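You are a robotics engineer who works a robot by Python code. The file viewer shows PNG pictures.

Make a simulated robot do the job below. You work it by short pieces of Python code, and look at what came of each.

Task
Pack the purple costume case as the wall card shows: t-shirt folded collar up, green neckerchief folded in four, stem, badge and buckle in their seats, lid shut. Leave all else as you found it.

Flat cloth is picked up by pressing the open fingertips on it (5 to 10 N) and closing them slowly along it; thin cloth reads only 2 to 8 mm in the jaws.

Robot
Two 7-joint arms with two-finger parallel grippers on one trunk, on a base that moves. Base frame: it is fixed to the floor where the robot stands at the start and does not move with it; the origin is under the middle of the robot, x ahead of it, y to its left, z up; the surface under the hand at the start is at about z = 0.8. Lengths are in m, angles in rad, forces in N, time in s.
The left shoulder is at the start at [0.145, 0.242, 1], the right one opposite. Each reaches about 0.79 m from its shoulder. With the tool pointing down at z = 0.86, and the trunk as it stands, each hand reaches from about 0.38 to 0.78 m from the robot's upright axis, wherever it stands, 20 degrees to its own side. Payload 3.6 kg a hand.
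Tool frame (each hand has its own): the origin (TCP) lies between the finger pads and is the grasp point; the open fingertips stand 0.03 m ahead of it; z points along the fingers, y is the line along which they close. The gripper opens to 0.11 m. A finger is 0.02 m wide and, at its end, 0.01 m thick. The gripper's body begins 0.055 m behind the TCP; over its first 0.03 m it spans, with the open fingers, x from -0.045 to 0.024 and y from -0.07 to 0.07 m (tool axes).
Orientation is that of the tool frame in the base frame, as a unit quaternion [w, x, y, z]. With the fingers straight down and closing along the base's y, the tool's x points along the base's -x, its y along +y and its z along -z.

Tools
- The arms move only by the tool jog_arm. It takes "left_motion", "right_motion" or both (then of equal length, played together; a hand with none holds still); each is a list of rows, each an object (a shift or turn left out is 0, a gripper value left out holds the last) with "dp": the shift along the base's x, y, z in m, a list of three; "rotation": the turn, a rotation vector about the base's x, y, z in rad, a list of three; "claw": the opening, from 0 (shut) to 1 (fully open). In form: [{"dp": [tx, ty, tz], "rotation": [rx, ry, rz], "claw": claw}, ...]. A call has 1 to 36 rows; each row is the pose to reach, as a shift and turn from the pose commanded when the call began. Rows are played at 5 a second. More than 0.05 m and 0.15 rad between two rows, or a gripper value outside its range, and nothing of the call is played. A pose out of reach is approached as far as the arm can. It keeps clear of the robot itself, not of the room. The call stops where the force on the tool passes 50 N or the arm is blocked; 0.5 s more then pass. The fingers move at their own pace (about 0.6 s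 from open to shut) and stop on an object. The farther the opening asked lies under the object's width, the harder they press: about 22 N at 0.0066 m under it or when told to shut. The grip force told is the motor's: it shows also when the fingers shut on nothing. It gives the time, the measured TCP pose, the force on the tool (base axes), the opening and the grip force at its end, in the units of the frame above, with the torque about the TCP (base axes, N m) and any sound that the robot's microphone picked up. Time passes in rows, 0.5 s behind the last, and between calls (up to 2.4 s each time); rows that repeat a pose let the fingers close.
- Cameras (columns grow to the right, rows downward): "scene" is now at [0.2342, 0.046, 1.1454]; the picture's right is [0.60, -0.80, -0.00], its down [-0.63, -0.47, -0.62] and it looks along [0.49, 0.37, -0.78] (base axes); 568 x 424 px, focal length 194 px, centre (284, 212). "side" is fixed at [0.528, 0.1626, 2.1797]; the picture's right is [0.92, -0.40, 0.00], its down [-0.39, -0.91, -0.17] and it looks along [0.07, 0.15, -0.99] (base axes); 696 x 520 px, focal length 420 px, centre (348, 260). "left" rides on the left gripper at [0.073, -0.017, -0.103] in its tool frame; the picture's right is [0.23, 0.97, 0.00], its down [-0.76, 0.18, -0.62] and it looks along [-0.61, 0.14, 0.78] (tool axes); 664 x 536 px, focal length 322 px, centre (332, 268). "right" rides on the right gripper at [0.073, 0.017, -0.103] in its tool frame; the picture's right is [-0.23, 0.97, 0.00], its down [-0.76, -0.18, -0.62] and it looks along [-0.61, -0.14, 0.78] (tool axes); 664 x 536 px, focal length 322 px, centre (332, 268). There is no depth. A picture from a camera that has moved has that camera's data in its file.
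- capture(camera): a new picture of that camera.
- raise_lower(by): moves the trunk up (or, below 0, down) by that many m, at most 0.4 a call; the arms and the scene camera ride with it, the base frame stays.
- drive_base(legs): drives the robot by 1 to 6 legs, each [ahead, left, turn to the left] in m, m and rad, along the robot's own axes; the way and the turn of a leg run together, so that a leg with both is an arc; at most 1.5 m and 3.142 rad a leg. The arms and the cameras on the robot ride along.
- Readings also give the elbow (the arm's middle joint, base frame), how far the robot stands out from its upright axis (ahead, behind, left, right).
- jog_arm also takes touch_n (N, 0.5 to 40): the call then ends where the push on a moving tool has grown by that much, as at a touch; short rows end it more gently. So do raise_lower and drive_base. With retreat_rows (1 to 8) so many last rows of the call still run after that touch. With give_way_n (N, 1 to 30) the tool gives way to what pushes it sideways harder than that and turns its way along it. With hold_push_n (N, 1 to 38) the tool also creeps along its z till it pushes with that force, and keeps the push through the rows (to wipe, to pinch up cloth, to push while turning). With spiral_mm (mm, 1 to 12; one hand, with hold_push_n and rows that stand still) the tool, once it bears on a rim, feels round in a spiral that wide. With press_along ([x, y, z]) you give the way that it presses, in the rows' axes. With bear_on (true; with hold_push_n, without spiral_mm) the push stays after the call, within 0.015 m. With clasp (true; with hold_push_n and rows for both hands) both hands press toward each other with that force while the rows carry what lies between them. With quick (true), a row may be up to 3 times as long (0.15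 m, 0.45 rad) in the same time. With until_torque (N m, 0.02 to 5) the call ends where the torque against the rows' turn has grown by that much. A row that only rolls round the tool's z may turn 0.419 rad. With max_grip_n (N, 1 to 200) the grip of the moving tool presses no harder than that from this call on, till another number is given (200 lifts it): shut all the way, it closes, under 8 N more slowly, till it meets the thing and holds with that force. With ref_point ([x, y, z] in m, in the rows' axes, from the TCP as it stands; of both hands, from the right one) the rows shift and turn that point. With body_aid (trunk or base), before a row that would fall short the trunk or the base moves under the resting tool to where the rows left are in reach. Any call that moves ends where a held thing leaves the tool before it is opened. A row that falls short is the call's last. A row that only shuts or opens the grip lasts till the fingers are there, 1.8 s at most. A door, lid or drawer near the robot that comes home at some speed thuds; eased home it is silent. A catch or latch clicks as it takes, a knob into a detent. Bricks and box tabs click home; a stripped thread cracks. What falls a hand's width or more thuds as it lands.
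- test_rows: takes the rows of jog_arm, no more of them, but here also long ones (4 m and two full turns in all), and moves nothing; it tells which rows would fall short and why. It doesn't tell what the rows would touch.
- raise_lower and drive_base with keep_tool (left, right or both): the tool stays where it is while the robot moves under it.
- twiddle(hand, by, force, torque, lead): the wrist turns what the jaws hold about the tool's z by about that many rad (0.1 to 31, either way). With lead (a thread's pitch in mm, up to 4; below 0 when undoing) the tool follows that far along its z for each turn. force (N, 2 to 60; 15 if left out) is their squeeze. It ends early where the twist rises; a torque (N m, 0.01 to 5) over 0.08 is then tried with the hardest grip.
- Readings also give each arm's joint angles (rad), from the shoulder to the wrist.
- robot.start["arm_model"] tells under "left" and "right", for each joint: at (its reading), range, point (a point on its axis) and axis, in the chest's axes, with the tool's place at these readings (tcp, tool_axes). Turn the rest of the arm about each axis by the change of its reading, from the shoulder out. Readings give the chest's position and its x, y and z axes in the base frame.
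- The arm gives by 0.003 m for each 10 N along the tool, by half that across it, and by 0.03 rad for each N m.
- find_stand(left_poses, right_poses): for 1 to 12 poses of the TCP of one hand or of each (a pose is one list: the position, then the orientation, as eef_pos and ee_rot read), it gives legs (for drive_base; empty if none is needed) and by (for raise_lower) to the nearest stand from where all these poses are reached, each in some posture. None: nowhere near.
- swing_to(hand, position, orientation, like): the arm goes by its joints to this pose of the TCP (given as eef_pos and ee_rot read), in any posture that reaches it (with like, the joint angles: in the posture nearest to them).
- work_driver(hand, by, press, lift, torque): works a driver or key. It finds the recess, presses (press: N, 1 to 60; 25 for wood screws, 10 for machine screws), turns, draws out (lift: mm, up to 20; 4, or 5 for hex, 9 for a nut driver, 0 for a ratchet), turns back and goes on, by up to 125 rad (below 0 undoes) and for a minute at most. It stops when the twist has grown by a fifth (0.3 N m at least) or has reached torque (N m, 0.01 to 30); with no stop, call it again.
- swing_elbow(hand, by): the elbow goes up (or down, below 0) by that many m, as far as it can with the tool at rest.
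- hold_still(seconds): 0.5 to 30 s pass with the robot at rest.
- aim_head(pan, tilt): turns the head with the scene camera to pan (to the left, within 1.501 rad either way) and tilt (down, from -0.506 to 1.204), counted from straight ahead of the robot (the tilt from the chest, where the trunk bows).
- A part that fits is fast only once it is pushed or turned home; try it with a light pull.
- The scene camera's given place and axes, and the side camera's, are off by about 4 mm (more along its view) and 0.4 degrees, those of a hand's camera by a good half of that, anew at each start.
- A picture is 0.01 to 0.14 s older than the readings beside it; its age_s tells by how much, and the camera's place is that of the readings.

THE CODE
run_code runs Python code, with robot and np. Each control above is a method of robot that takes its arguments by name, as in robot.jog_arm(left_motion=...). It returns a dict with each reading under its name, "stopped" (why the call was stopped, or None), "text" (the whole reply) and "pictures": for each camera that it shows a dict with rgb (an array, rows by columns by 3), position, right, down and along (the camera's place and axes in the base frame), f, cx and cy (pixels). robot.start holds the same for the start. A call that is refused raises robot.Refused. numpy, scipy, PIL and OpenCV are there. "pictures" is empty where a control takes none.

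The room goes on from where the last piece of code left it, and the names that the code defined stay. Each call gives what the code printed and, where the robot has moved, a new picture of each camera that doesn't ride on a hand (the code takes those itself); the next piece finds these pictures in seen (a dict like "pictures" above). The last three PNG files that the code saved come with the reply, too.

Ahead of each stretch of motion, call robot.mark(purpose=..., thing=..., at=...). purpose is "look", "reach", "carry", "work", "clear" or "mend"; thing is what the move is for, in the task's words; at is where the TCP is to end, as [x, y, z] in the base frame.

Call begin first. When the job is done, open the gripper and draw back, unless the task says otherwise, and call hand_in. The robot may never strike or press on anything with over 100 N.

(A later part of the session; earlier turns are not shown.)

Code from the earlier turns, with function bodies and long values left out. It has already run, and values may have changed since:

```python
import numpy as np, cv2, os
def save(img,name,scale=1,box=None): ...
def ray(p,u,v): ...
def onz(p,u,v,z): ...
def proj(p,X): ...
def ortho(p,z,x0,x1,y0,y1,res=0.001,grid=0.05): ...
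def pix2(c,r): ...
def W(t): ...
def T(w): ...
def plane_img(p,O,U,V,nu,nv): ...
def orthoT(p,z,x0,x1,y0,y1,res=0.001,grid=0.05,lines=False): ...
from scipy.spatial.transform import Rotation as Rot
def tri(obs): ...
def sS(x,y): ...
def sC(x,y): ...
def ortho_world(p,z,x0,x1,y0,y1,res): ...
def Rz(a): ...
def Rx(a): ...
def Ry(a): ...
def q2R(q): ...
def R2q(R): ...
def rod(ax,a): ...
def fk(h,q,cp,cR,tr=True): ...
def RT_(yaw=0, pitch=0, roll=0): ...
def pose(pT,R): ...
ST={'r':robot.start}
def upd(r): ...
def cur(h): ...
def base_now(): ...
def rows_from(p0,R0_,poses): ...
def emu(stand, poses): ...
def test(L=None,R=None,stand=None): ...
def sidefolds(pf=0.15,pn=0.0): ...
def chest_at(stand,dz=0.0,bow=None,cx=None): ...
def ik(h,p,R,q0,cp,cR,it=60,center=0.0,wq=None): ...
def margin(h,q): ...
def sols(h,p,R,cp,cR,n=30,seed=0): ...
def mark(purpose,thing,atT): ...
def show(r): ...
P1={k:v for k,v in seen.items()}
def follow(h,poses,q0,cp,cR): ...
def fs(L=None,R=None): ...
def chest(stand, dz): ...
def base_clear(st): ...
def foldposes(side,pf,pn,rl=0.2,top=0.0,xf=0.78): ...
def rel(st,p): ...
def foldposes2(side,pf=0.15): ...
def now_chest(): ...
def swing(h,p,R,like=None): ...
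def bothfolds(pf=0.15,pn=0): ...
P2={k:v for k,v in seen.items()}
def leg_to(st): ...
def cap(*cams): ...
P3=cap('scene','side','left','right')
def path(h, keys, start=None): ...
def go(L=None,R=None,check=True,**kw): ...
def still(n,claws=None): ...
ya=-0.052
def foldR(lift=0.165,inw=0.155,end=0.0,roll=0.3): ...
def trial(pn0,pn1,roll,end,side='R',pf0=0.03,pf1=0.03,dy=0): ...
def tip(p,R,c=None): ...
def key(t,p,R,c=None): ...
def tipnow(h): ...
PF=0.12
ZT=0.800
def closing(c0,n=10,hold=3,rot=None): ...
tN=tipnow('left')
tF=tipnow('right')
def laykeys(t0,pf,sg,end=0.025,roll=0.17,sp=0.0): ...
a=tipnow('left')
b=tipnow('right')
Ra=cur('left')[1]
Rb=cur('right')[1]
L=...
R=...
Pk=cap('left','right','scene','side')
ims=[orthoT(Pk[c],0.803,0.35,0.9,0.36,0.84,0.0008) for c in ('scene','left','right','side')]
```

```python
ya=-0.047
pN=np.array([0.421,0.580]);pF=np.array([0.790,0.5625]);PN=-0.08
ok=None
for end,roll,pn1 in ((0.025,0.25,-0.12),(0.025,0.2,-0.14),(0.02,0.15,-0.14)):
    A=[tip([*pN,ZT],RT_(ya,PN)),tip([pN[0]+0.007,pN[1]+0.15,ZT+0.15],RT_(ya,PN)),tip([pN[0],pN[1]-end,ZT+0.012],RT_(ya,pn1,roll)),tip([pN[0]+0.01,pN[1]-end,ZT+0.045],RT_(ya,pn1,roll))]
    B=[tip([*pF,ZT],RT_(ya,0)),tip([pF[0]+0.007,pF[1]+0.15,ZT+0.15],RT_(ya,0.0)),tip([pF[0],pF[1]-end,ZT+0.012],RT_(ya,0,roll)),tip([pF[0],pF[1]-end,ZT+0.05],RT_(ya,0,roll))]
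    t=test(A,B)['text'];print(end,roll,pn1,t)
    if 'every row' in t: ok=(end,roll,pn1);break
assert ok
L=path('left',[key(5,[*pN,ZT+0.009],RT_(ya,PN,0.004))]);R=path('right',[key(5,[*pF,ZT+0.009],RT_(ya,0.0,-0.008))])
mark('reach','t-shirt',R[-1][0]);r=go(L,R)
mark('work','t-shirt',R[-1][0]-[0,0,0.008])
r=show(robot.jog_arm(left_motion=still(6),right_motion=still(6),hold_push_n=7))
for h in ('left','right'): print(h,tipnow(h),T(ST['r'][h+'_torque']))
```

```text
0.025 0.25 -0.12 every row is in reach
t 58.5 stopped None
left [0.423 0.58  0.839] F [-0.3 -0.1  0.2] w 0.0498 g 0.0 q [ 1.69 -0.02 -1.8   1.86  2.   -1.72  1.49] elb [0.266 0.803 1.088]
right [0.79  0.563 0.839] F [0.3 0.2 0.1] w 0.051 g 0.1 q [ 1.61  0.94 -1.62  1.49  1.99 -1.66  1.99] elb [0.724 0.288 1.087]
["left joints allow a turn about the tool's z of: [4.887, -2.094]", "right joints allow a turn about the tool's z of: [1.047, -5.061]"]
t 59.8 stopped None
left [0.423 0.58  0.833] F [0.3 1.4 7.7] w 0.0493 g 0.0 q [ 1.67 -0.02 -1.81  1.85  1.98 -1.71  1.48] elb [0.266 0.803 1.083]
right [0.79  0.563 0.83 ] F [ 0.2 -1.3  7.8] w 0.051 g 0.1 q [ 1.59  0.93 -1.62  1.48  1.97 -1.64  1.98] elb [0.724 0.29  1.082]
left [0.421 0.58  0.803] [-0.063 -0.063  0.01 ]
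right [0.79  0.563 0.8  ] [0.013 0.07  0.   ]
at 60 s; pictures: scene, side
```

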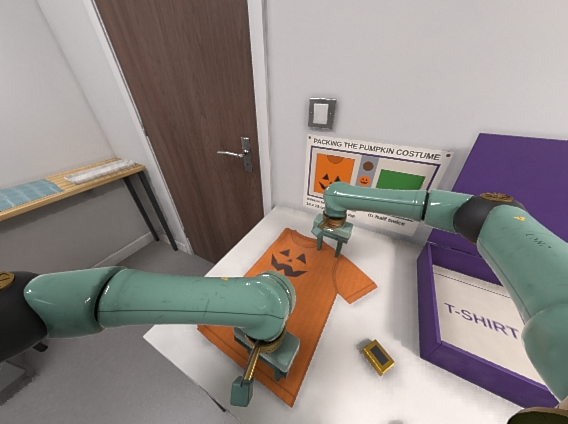

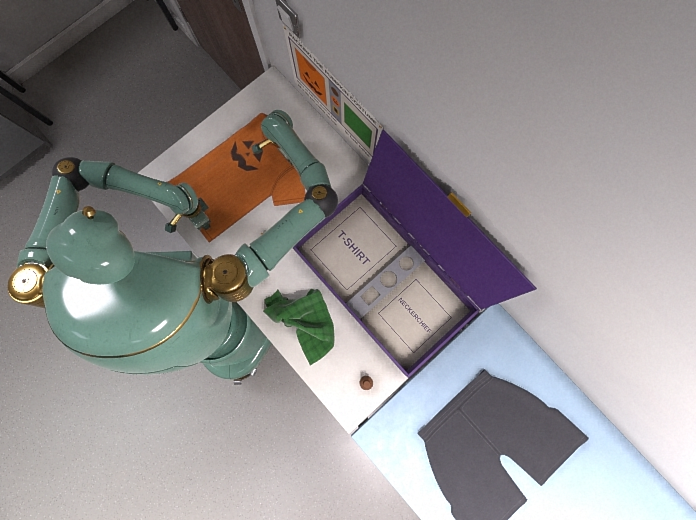

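```python
r=show(robot.jog_arm(left_motion=closing(0.45,9,1,rot=[-0.004,0,0])[1:],right_motion=closing(0.45,9,1)[1:],hold_push_n=7))
print(tipnow('left'),tipnow('right'))
Pk=cap('left','right'); save(np.hstack([Pk['left']['rgb'][60:380,180:540],Pk['right']['rgb'][40:360,140:500]]),'lr.png',2.4)
```

```text
t 68.2 stopped None
left [0.423 0.58  0.833] F [0.5 1.  9.3] w 0.0053 g 4.5 q [ 1.67 -0.02 -1.81  1.85  1.98 -1.7   1.48] elb [0.266 0.803 1.083]
right [0.79  0.563 0.83 ] F [-1.   0.1  6.8] w 0.0042 g 21.7 q [ 1.59  0.93 -1.62  1.47  1.98 -1.64  1.97] elb [0.723 0.289 1.082]
[0.421 0.58  0.803] [0.79  0.563 0.8  ]
at 68 s; pictures: scene, side, lr.png
```

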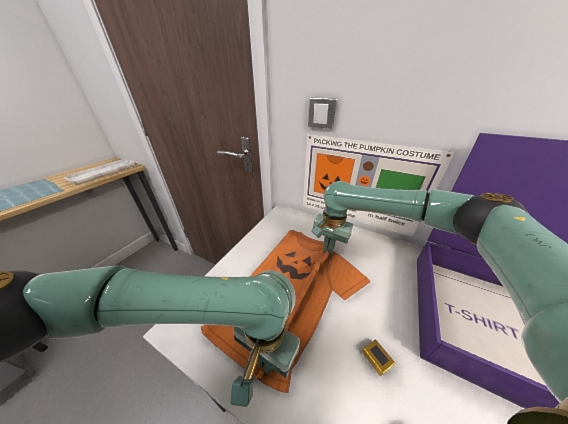

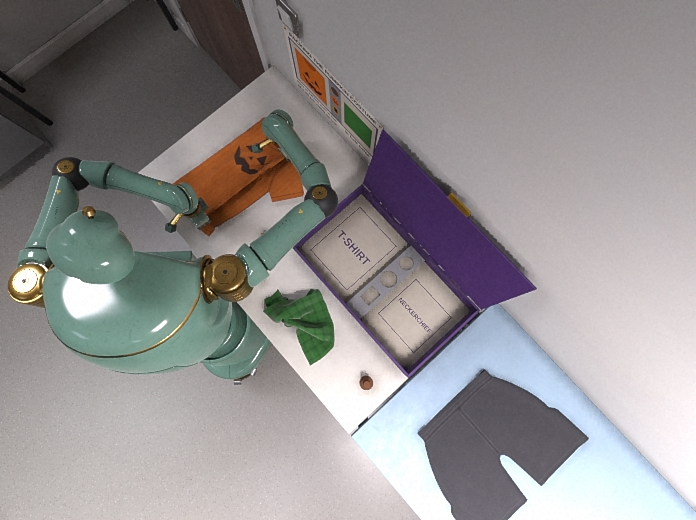

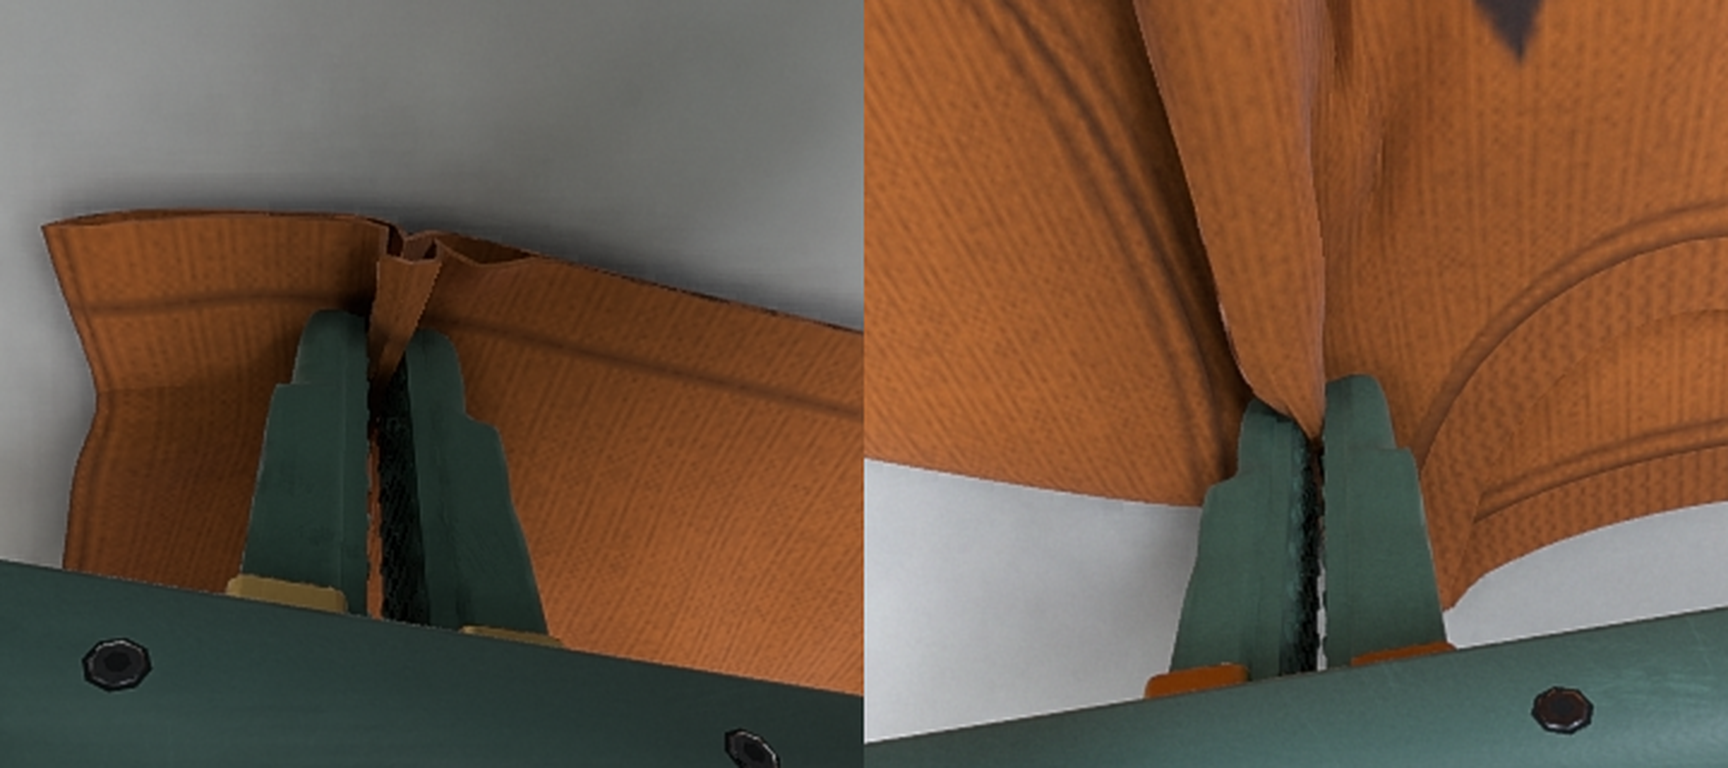

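```python
tN=tipnow('left');tF=tipnow('right')
def shut(ps): return [(p,Rr,0) for p,Rr,c in ps]
L=shut(path('left',[key(3,tN+[-0.001,0.007,0.018],RT_(ya,PN)),key(9,tN+[0.001,0.07,0.108],RT_(ya,PN)),key(14,tN+[0.005,0.145,0.147],RT_(ya,PN))]))
R=shut(path('right',[key(3,tF+[0.001,0.007,0.018],RT_(ya,0)),key(9,tF+[0.005,0.07,0.11],RT_(ya,0)),key(14,tF+[0.009,0.145,0.152],RT_(ya,0))]))
mark('work','t-shirt',R[-1][0])
r=go(L,R)
Pk=cap('left','right','scene'); save(np.hstack([Pk['left']['rgb'],Pk['right']['rgb']]),'lr.png',1.4); save(Pk['scene']['rgb'],'z3.png',4,(130,120,430,424))
```

```text
t 71.4 stopped None
left [0.428 0.726 0.977] F [ 0.3 -0.5 -0.3] w 0.0048 g 2.6 q [ 1.96  0.29 -1.64  1.76  2.42 -1.94  1.17] elb [0.188 0.86  1.176]
right [0.798 0.708 0.979] F [-0.1  0.3  0. ] w 0.0042 g 22.3 q [ 1.86  0.41 -1.58  0.78  2.27 -2.02  1.97] elb [0.678 0.446 1.147]
["left joints allow a turn about the tool's z of: [4.712, -2.618]", "right joints allow a turn about the tool's z of: [1.222, -5.061]"]
at 71 s; pictures: scene, side, lr.png, z3.png
```

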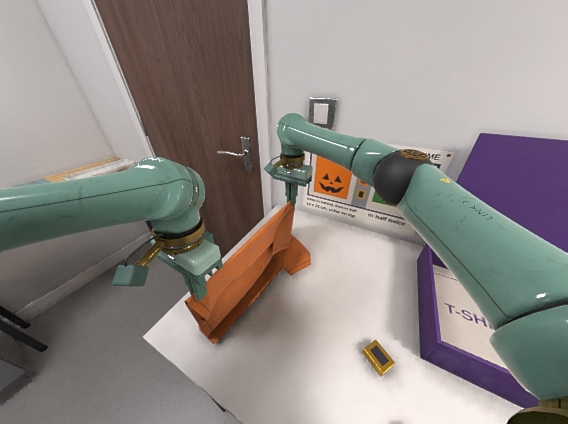

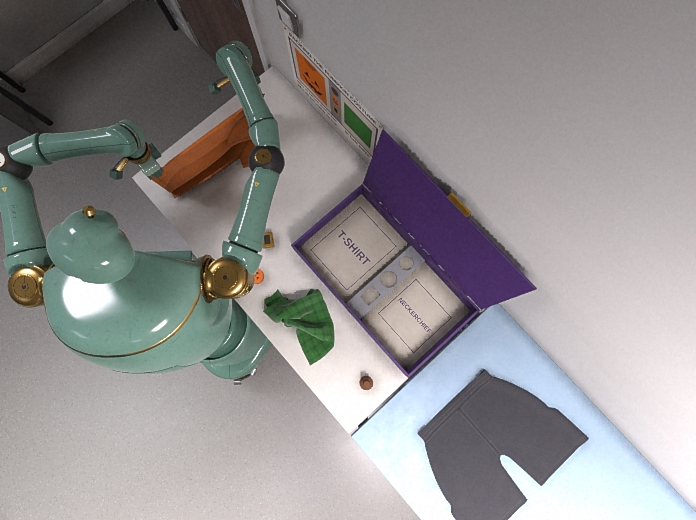

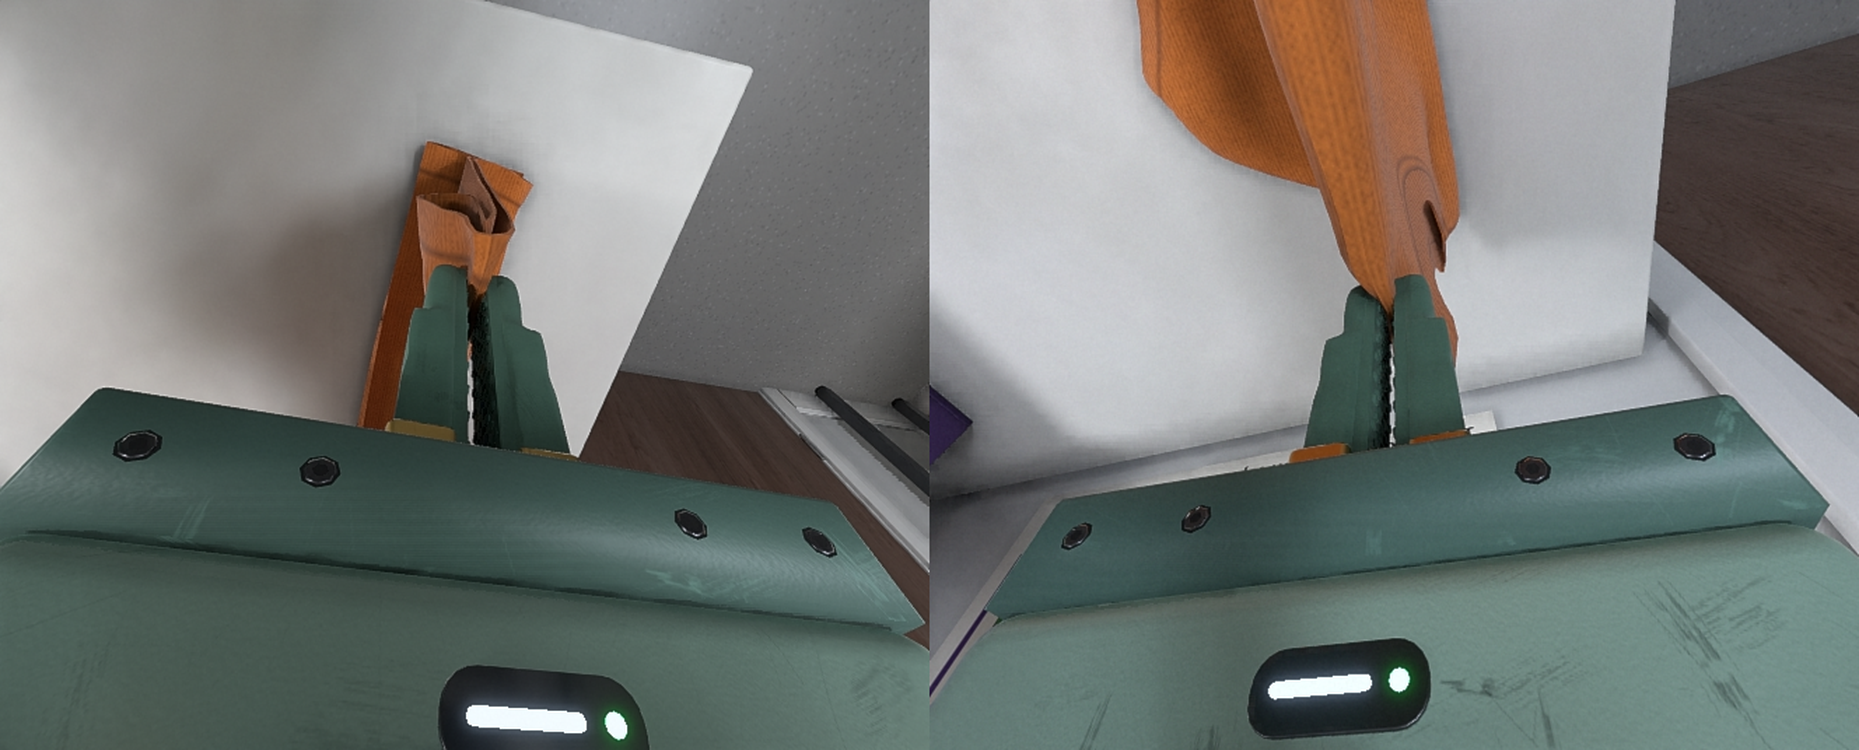

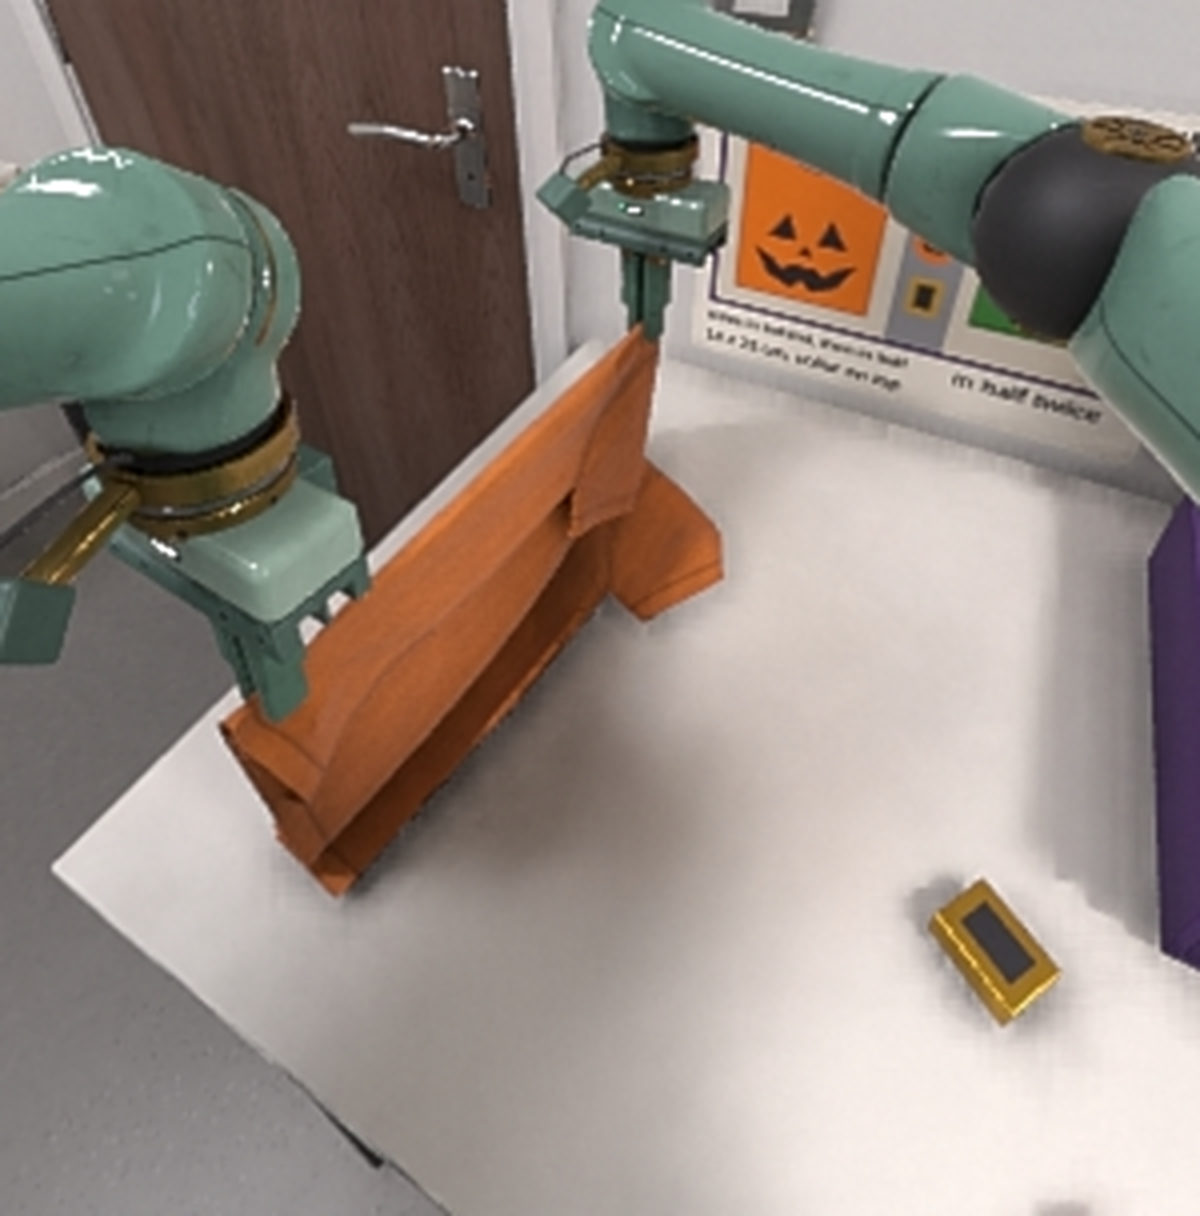

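```python
def laykeys2(t0,p0,p1,sp,roll=0.25,end=0.017):
    u=np.array([np.cos(ya),np.sin(ya),0]);v=np.array([-np.sin(ya),np.cos(ya),0]); b=np.array([t0[0],t0[1],ZT])+sp*u
    return [key(4,b+0.108*v+[0,0,0.128],RT_(ya,p0,roll*0.5)),key(10,b+0.04*v+[0,0,0.068],RT_(ya,p0,roll)),key(14,b-0.002*v+[0,0,0.03],RT_(ya,p1,roll)),key(17,b-end*v+[0,0,0.013],RT_(ya,p1,roll))]
L=path('left',laykeys2(tN,-0.09,-0.11,-0.002)); R=path('right',laykeys2(tF,0,0,0.001))
mark('work','t-shirt',R[-1][0])
r=go(L,R)
Pk=cap('left','right','scene'); save(np.hstack([Pk['left']['rgb'],Pk['right']['rgb']]),'lr.png',1.4); save(Pk['scene']['rgb'],'z3.png',5,(150,190,400,424))
```

```text
t 75.2 stopped None
left [0.421 0.554 0.842] F [ 0.4 -0.3 -0.1] w 0.0048 g 2.8 q [ 1.83 -0.26 -1.91  1.8   2.1  -1.8   1.68] elb [0.312 0.747 1.126]
right [0.791 0.538 0.842] F [0.  0.  0.5] w 0.0042 g 22.1 q [ 1.48  1.16 -1.48  1.68  1.87 -1.36  1.82] elb [0.717 0.217 1.08 ]
["left joints allow a turn about the tool's z of: [5.236, -1.571]", "right joints allow a turn about the tool's z of: [1.222, -4.887]"]
at 75 s; pictures: scene, side, lr.png, z3.png
```

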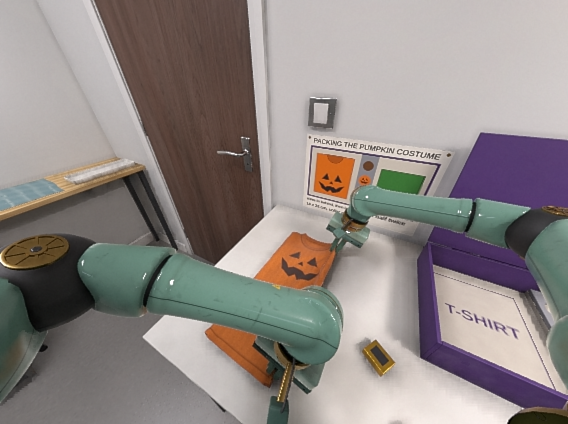

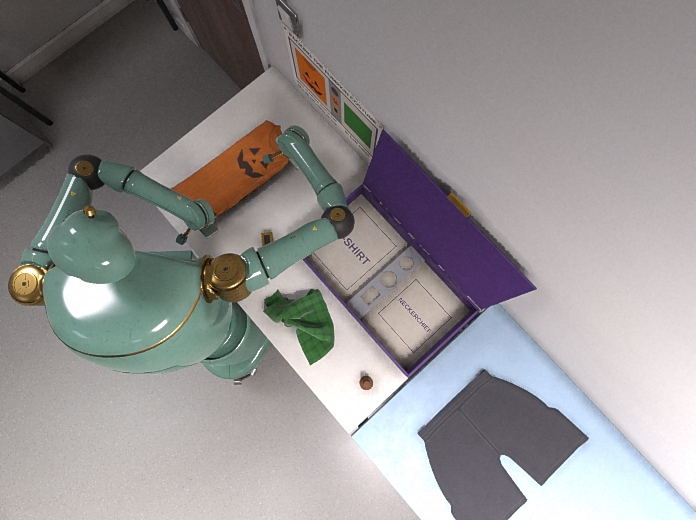

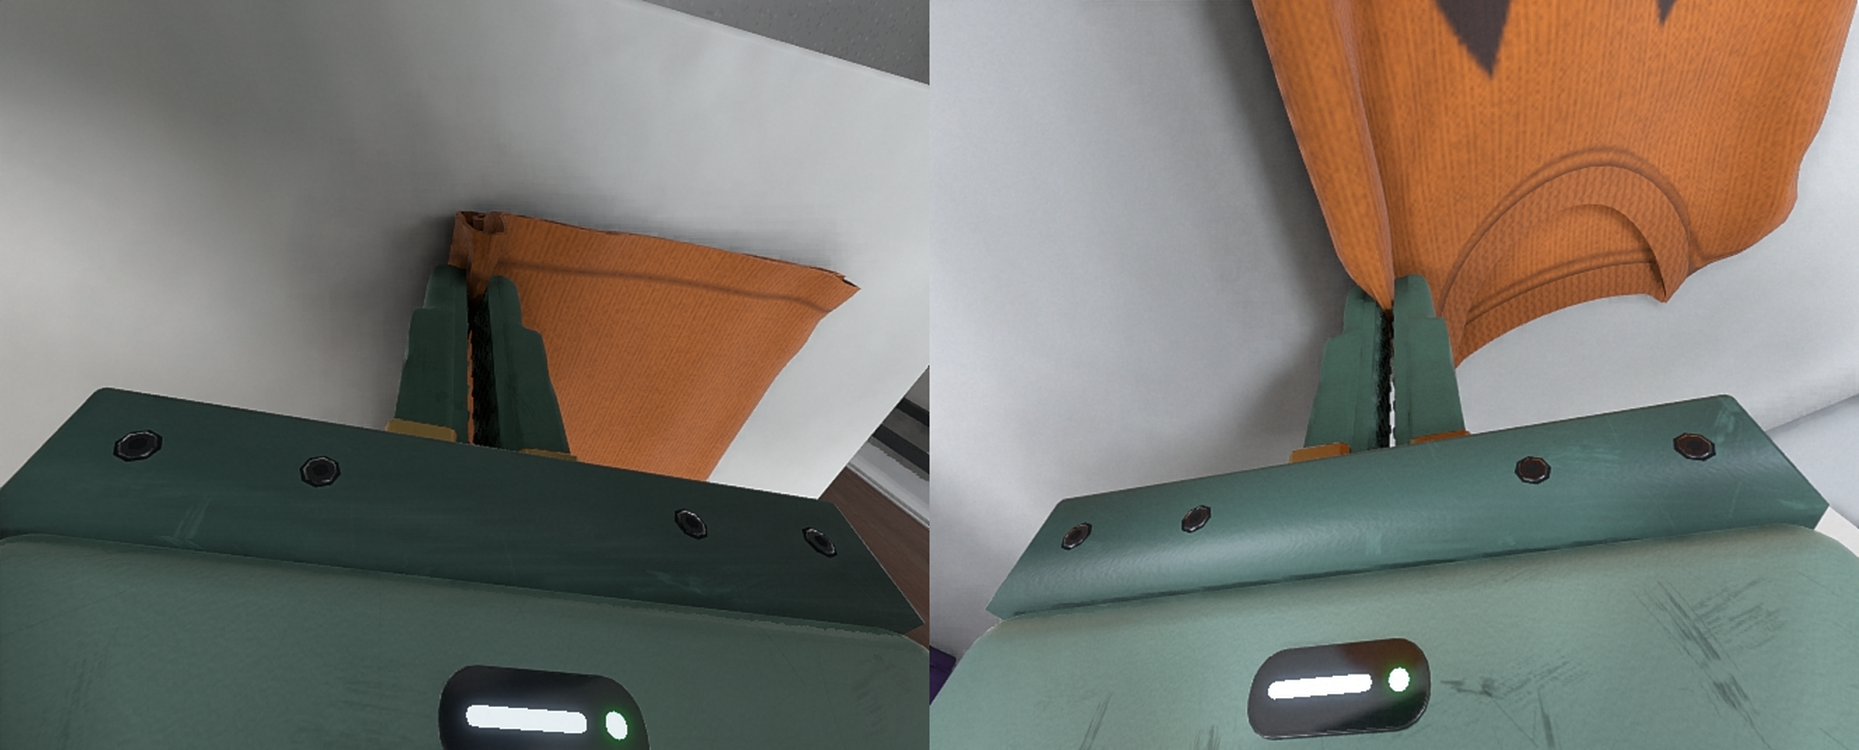

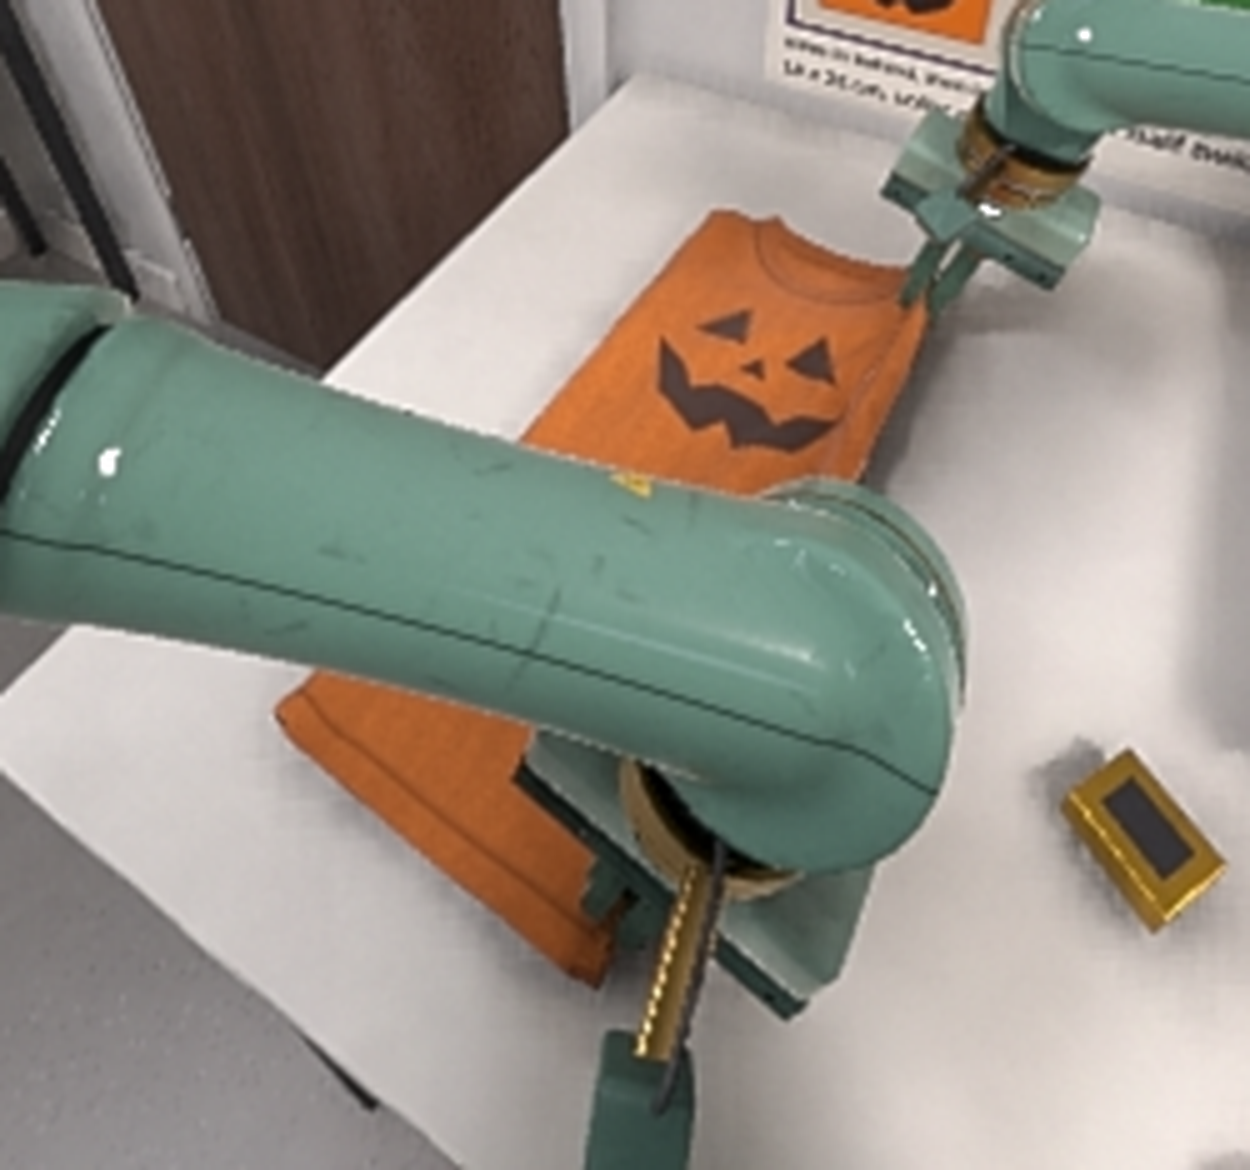

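```python
ims=[orthoT(P3['scene'],0.806,0.55,0.95,0.0,0.36,0.0006,0.02),orthoT(P2['side'],0.806,0.55,0.95,0.0,0.36,0.0006,0.02),orthoT(P1['left'],0.806,0.55,0.95,0.0,0.36,0.0006,0.02)]
save(np.hstack(ims),'o.png')
S2=np.array([0.165,0.52,0.0]); S3=np.array([0.20,0.17,0.0])
print(base_clear(S2),base_clear(S3))
YL=-np.pi/2+ya;YR=np.pi/2+ya
def pair(x,yc,z,pitch=0,yaw=0,half=0.068):
    v=np.array([-np.sin(yaw),np.cos(yaw),0])*half
    return tip(np.array([x,yc,z])+v,RT_(-np.pi/2+yaw,pitch)),tip(np.array([x,yc,z])-v,RT_(np.pi/2+yaw,pitch))
a=tipnow('left');b=tipnow('right')
pre=([tip(a+[0.01,0.0,0.05],cur('left')[1])],[tip(b+[0,0,0.05],cur('right')[1])])
seq=[emu(S2,pair(0.612,0.633,0.88,0,ya)),emu(S2,pair(0.612,0.633,0.805,0,ya)),emu(S2,pair(0.612,0.62,1.0,0,ya)),emu(S2,pair(0.63,0.52,1.12,0.2,0)),emu(S3,pair(0.80,0.17,1.12,0.4)),emu(S3,pair(0.86,0.17,1.03,0.4)),emu(S3,pair(0.75,0.17,0.92,0.3)),emu(S3,pair(0.65,0.17,0.825,0.1)),emu(S3,pair(0.65,0.17,0.92,0.0))]
mid=([tip([0.36,0.75,0.89],RT_(-0.4))],[tip([0.6,0.6,0.89],RT_(1.2))])
print(test(pre[0]+mid[0]+[s_[0] for s_ in seq],pre[1]+mid[1]+[s_[1] for s_ in seq])['text'])
```

```text
0.037069063257455424 0.10283020910791965
every row is in reach
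at 75 s; pictures: scene, side, o.png
```

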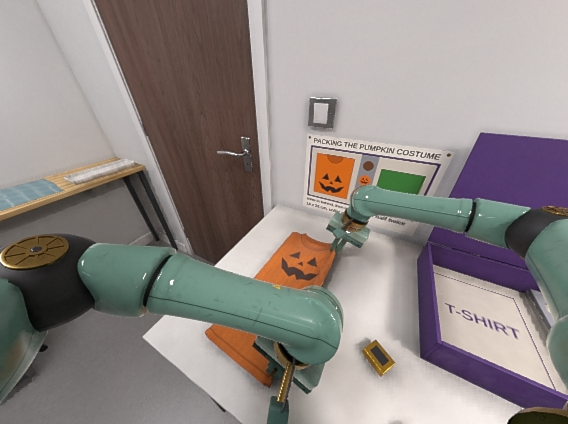

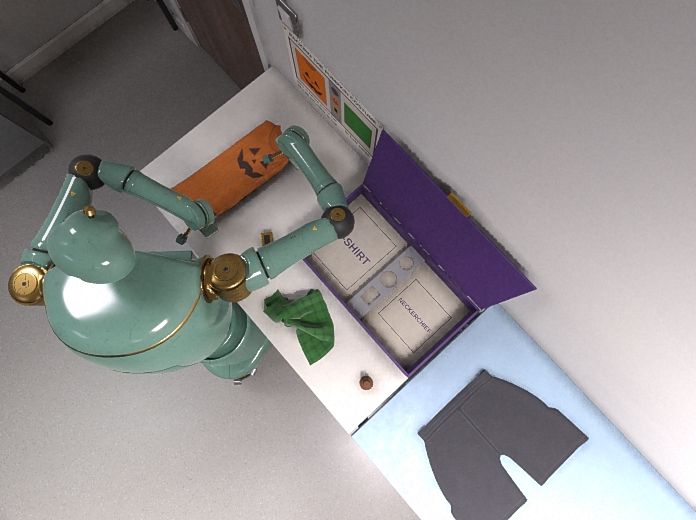

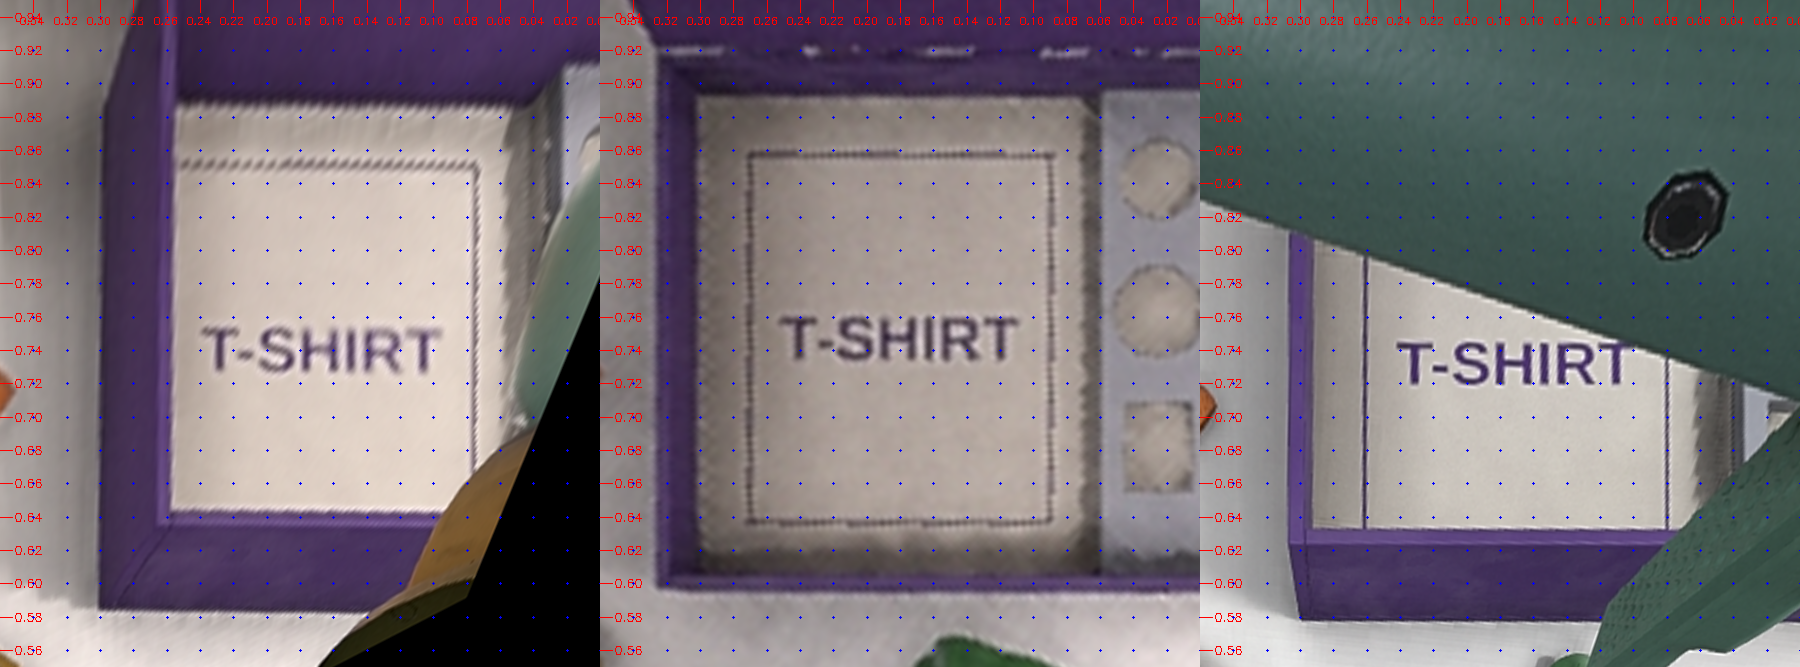

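```python
S2=np.array([0.16,0.505,0.0])
a=tipnow('left');b=tipnow('right');Ra=cur('left')[1];Rb=cur('right')[1]
eL,eR=emu(S2,pair(0.60,0.633,0.89,0,ya,half=0.085))
print(eL[0],eR[0])
def Rmix(A,B,s): return Rot.from_rotvec(s*Rot.from_matrix(B@A.T).as_rotvec()).as_matrix()@A
L=path('left',[key(3,a+[0,0,0.002],Ra,0.28),key(6,a+[0.004,-0.003,0.04],Ra,0.4),(14,[0.385,0.70,0.915],Rmix(Ra,eL[1],0.5),0.6),(26,eL[0],eL[1],None)])
R=path('right',[key(3,b+[0,0,0.002],Rb,0.28),key(6,b+[0,-0.006,0.04],Rb,0.4),(16,[0.62,0.59,0.92],Rmix(Rb,eR[1],0.5),0.6),(26,eR[0],eR[1],None)])
print(max(np.linalg.norm(Rot.from_matrix(R[i+1][1]@R[i][1].T).as_rotvec()) for i in range(len(R)-1)))
mark('clear','t-shirt',R[5][0])
r=go(L,R)
if r:
    mark('reach','t-shirt',[0.6,0.55,0.92])
    show(robot.drive_base(legs=[leg_to(S2)])); print(base_now())
    show(robot.aim_head(pan=0.0,tilt=0.7))
```

```text
[0.289 0.842 0.92 ] [0.415 0.728 0.92 ]
0.16287546486257098
Traceback (most recent call last):
  File "code36", line 11, in <module>
    r=go(L,R)
  File "code21", line 24, in go
    r=robot.jog_arm(**mo,**kw); show(r)
Refused: row 12 steps farther than a row can; nothing moved
at 75 s; pictures: scene, side
```

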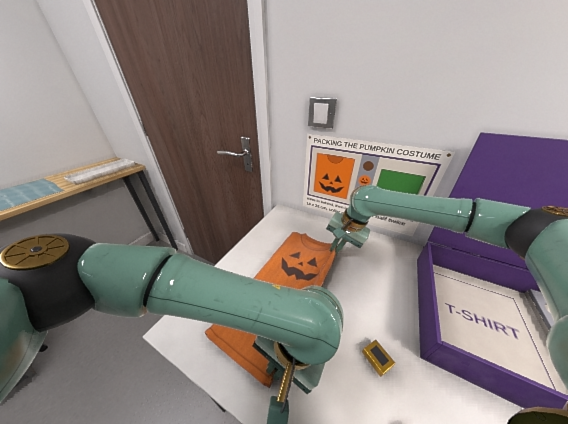

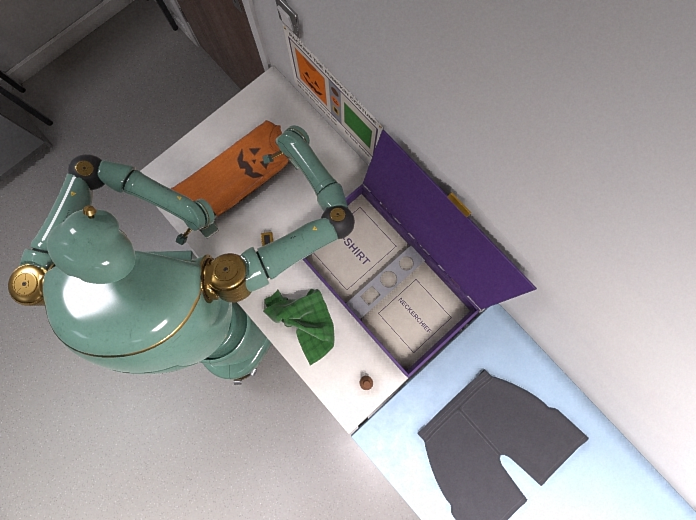

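```python
def steps(h,ps):
    q=[cur(h)]+[(p,Rr) for p,Rr,c in ps]
    return max(np.linalg.norm(q[i+1][0]-q[i][0]) for i in range(len(ps))),max(np.linalg.norm(Rot.from_matrix(q[i+1][1]@q[i][1].T).as_rotvec()) for i in range(len(ps)))
L=path('left',[key(3,a+[0,0,0.002],Ra,0.28),key(6,a+[0.004,-0.003,0.04],Ra,0.4),(16,[0.385,0.70,0.915],Rmix(Ra,eL[1],0.5),0.6),(30,eL[0],eL[1],None)])
R=path('right',[key(3,b+[0,0,0.002],Rb,0.28),key(6,b+[0,-0.006,0.04],Rb,0.4),(18,[0.62,0.59,0.92],Rmix(Rb,eR[1],0.5),0.6),(30,eR[0],eR[1],None)])
print(steps('left',L),steps('right',R))
mark('clear','t-shirt',R[5][0])
r=go(L,R)
if r:
    mark('reach','t-shirt',[0.6,0.55,0.92])
    show(robot.drive_base(legs=[leg_to(S2)])); print(base_now())
    show(robot.aim_head(pan=0.0,tilt=0.7))
```

```text
(np.float64(0.02069721216802578), np.float64(0.04841997970164355)) (np.float64(0.02607303305884066), np.float64(0.1353610318711321))
t 86.7 stopped None
left [0.289 0.842 0.92 ] F [-0.1 -0.4  0. ] w 0.0666 g 0.2 q [ 1.67  0.9  -1.48  2.08  2.15 -1.95  0.2 ] elb [0.004 0.899 1.102]
right [0.414 0.728 0.92 ] F [0.3 0.1 0. ] w 0.0661 g 0.0 q [ 1.68  0.1  -1.5   1.66  2.14 -2.    0.7 ] elb [0.614 0.518 1.093]
["left joints allow a turn about the tool's z of: [3.665, -2.967]", "right joints allow a turn about the tool's z of: [3.142, -4.189]"]
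t 89.3 stopped None
left [0.612 0.705 0.919] F [-0.3  0.2  0.3] w 0.0666 g 0.0 q [ 1.67  0.9  -1.48  2.08  2.15 -1.96  0.2 ] elb [0.479 0.963 1.102]
right [0.6   0.536 0.92 ] F [0.5 0.  0.1] w 0.0661 g 0.0 q [ 1.68  0.1  -1.5   1.66  2.14 -2.    0.7 ] elb [0.56  0.248 1.093]
(np.float64(0.15941928313571657), np.float64(0.5039430346423038), np.float64(-0.026140582366956655))
t 90.6 stopped None
left [0.612 0.705 0.92 ] F [-0.3  0.1  0.2] w 0.0666 g 0.0 q [ 1.67  0.9  -1.48  2.08  2.15 -1.95  0.2 ] elb [0.479 0.963 1.102]
right [0.6   0.536 0.92 ] F [ 0.2 -0.5  0.1] w 0.0661 g 0.1 q [ 1.68  0.1  -1.5   1.66  2.14 -2.    0.7 ] elb [0.56  0.249 1.093]
at 91 s; pictures: scene, side
```

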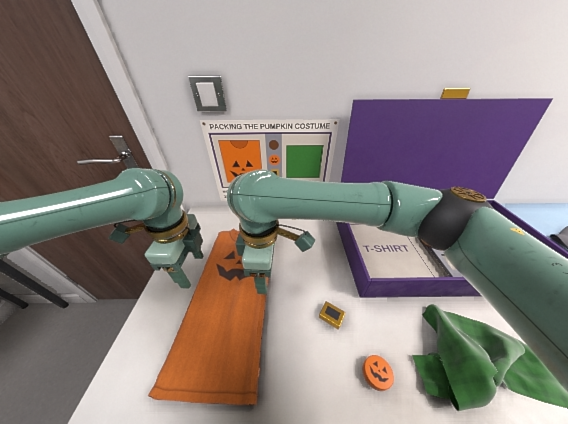

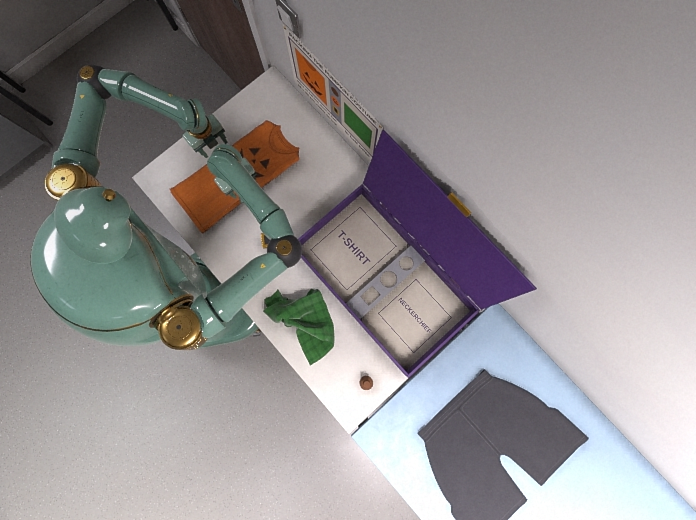

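```python
P4=cap('scene','side','left','right')
def fixside(p):
    p=dict(p); p['position']=p['position']-W([0.005,0.012,0]); return p
ims=[orthoT(P4[c] if c!='side' else fixside(P4[c]),0.808,0.35,0.9,0.46,0.82,0.0008) for c in ('scene','side','left','right')]
save(np.hstack(ims),'o.png',1.05)
save(P4['scene']['rgb'],'z.png',6,(380,280,568,424))
```

```text
at 91 s; pictures: o.png, z.png
```

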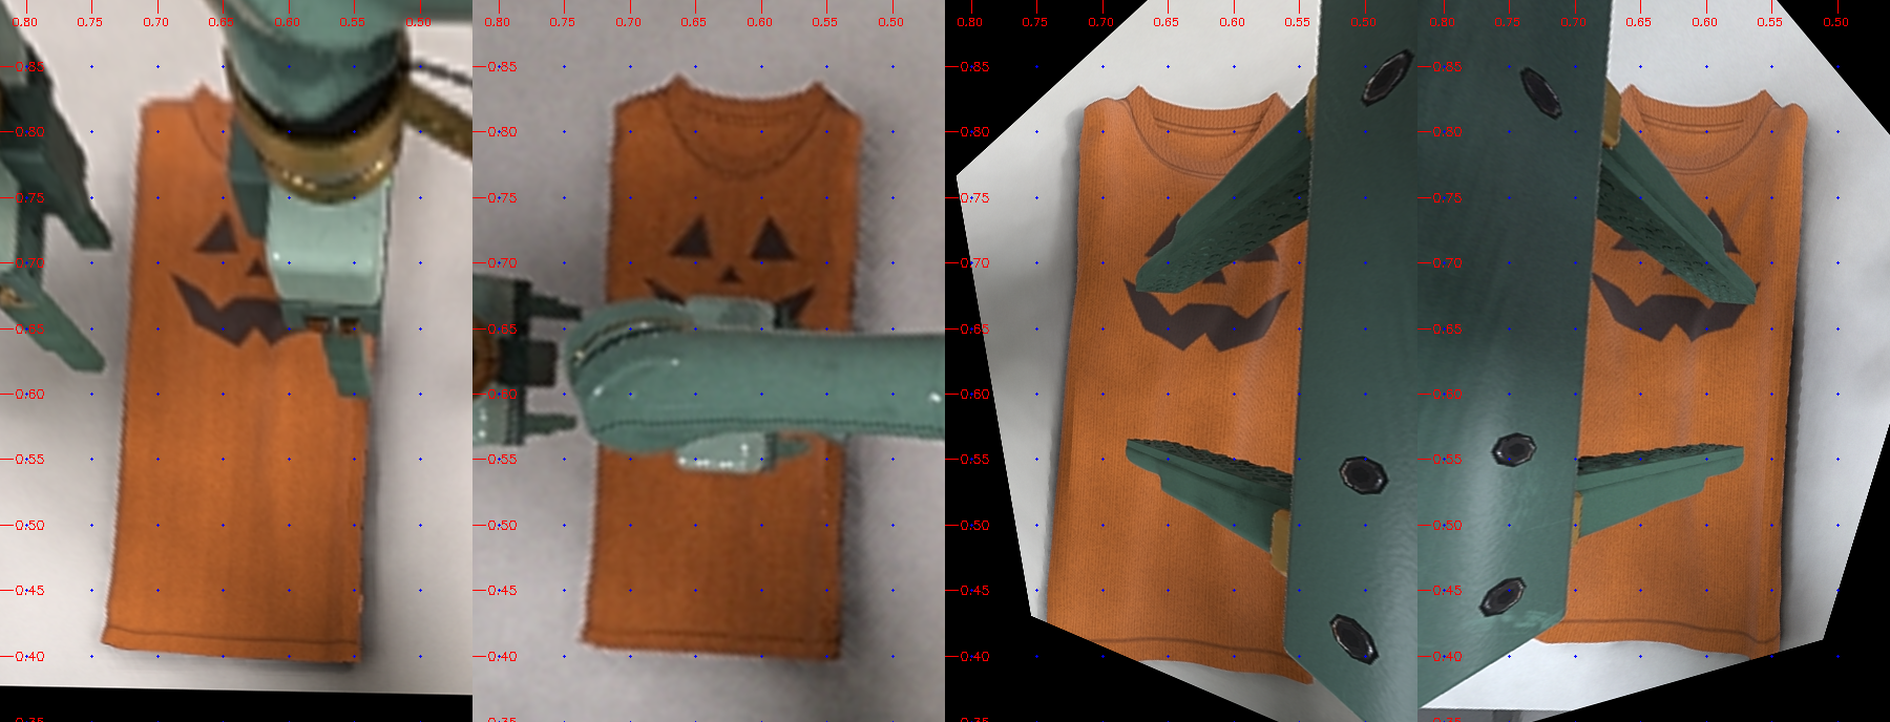

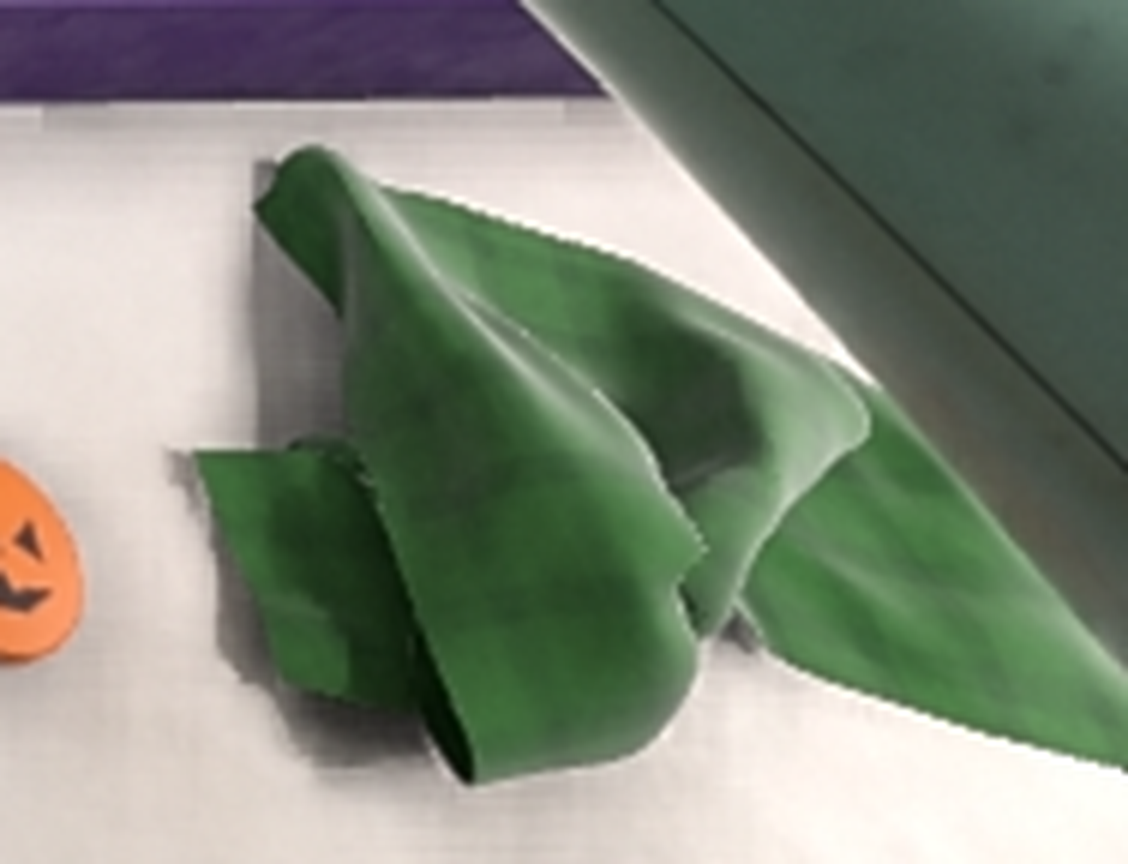

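```python
ya=-0.055
gL,gR=pair(0.610,0.630,0.820,0,ya,half=0.067)
L=path('left',[(8,gL[0],gL[1],0.58)]);R=path('right',[(8,gR[0],gR[1],0.58)])
mark('reach','t-shirt',R[-1][0]);r=go(L,R)
if r:
    mark('work','t-shirt',R[-1][0]-[0,0,0.014])
    r=show(robot.jog_arm(left_motion=still(9),right_motion=still(9),hold_push_n=8))
    for h in ('left','right'): print(h,tipnow(h),T(ST['r'][h+'_torque']))
```

```text
t 92.6 stopped None
left [0.614 0.697 0.85 ] F [-0.6 -0.1  0.1] w 0.0638 g 0.0 q [ 1.49  0.86 -1.5   2.03  1.92 -1.84  0.15] elb [0.481 0.953 1.062]
right [0.607 0.563 0.85 ] F [0.2 0.2 0.3] w 0.0633 g 0.0 q [ 1.52  0.   -1.54  1.51  1.94 -1.92  0.59] elb [0.551 0.278 1.045]
["left joints allow a turn about the tool's z of: [3.316, -2.967]", "right joints allow a turn about the tool's z of: [3.142, -3.84]"]
t 94.6 stopped None
left [0.613 0.697 0.835] F [-0.   0.9  7.9] w 0.0638 g 0.0 q [ 1.45  0.85 -1.51  2.01  1.86 -1.81  0.12] elb [0.479 0.952 1.053]
right [0.607 0.564 0.832] F [ 0.4 -0.1  5.9] w 0.063 g 0.0 q [ 1.48  0.   -1.56  1.48  1.88 -1.9   0.56] elb [0.548 0.28  1.033]
left [0.614 0.697 0.805] [ 0.01  -0.066  0.01 ]
right [0.607 0.564 0.802] [-0.006  0.076  0.   ]
at 95 s; pictures: scene, side
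```

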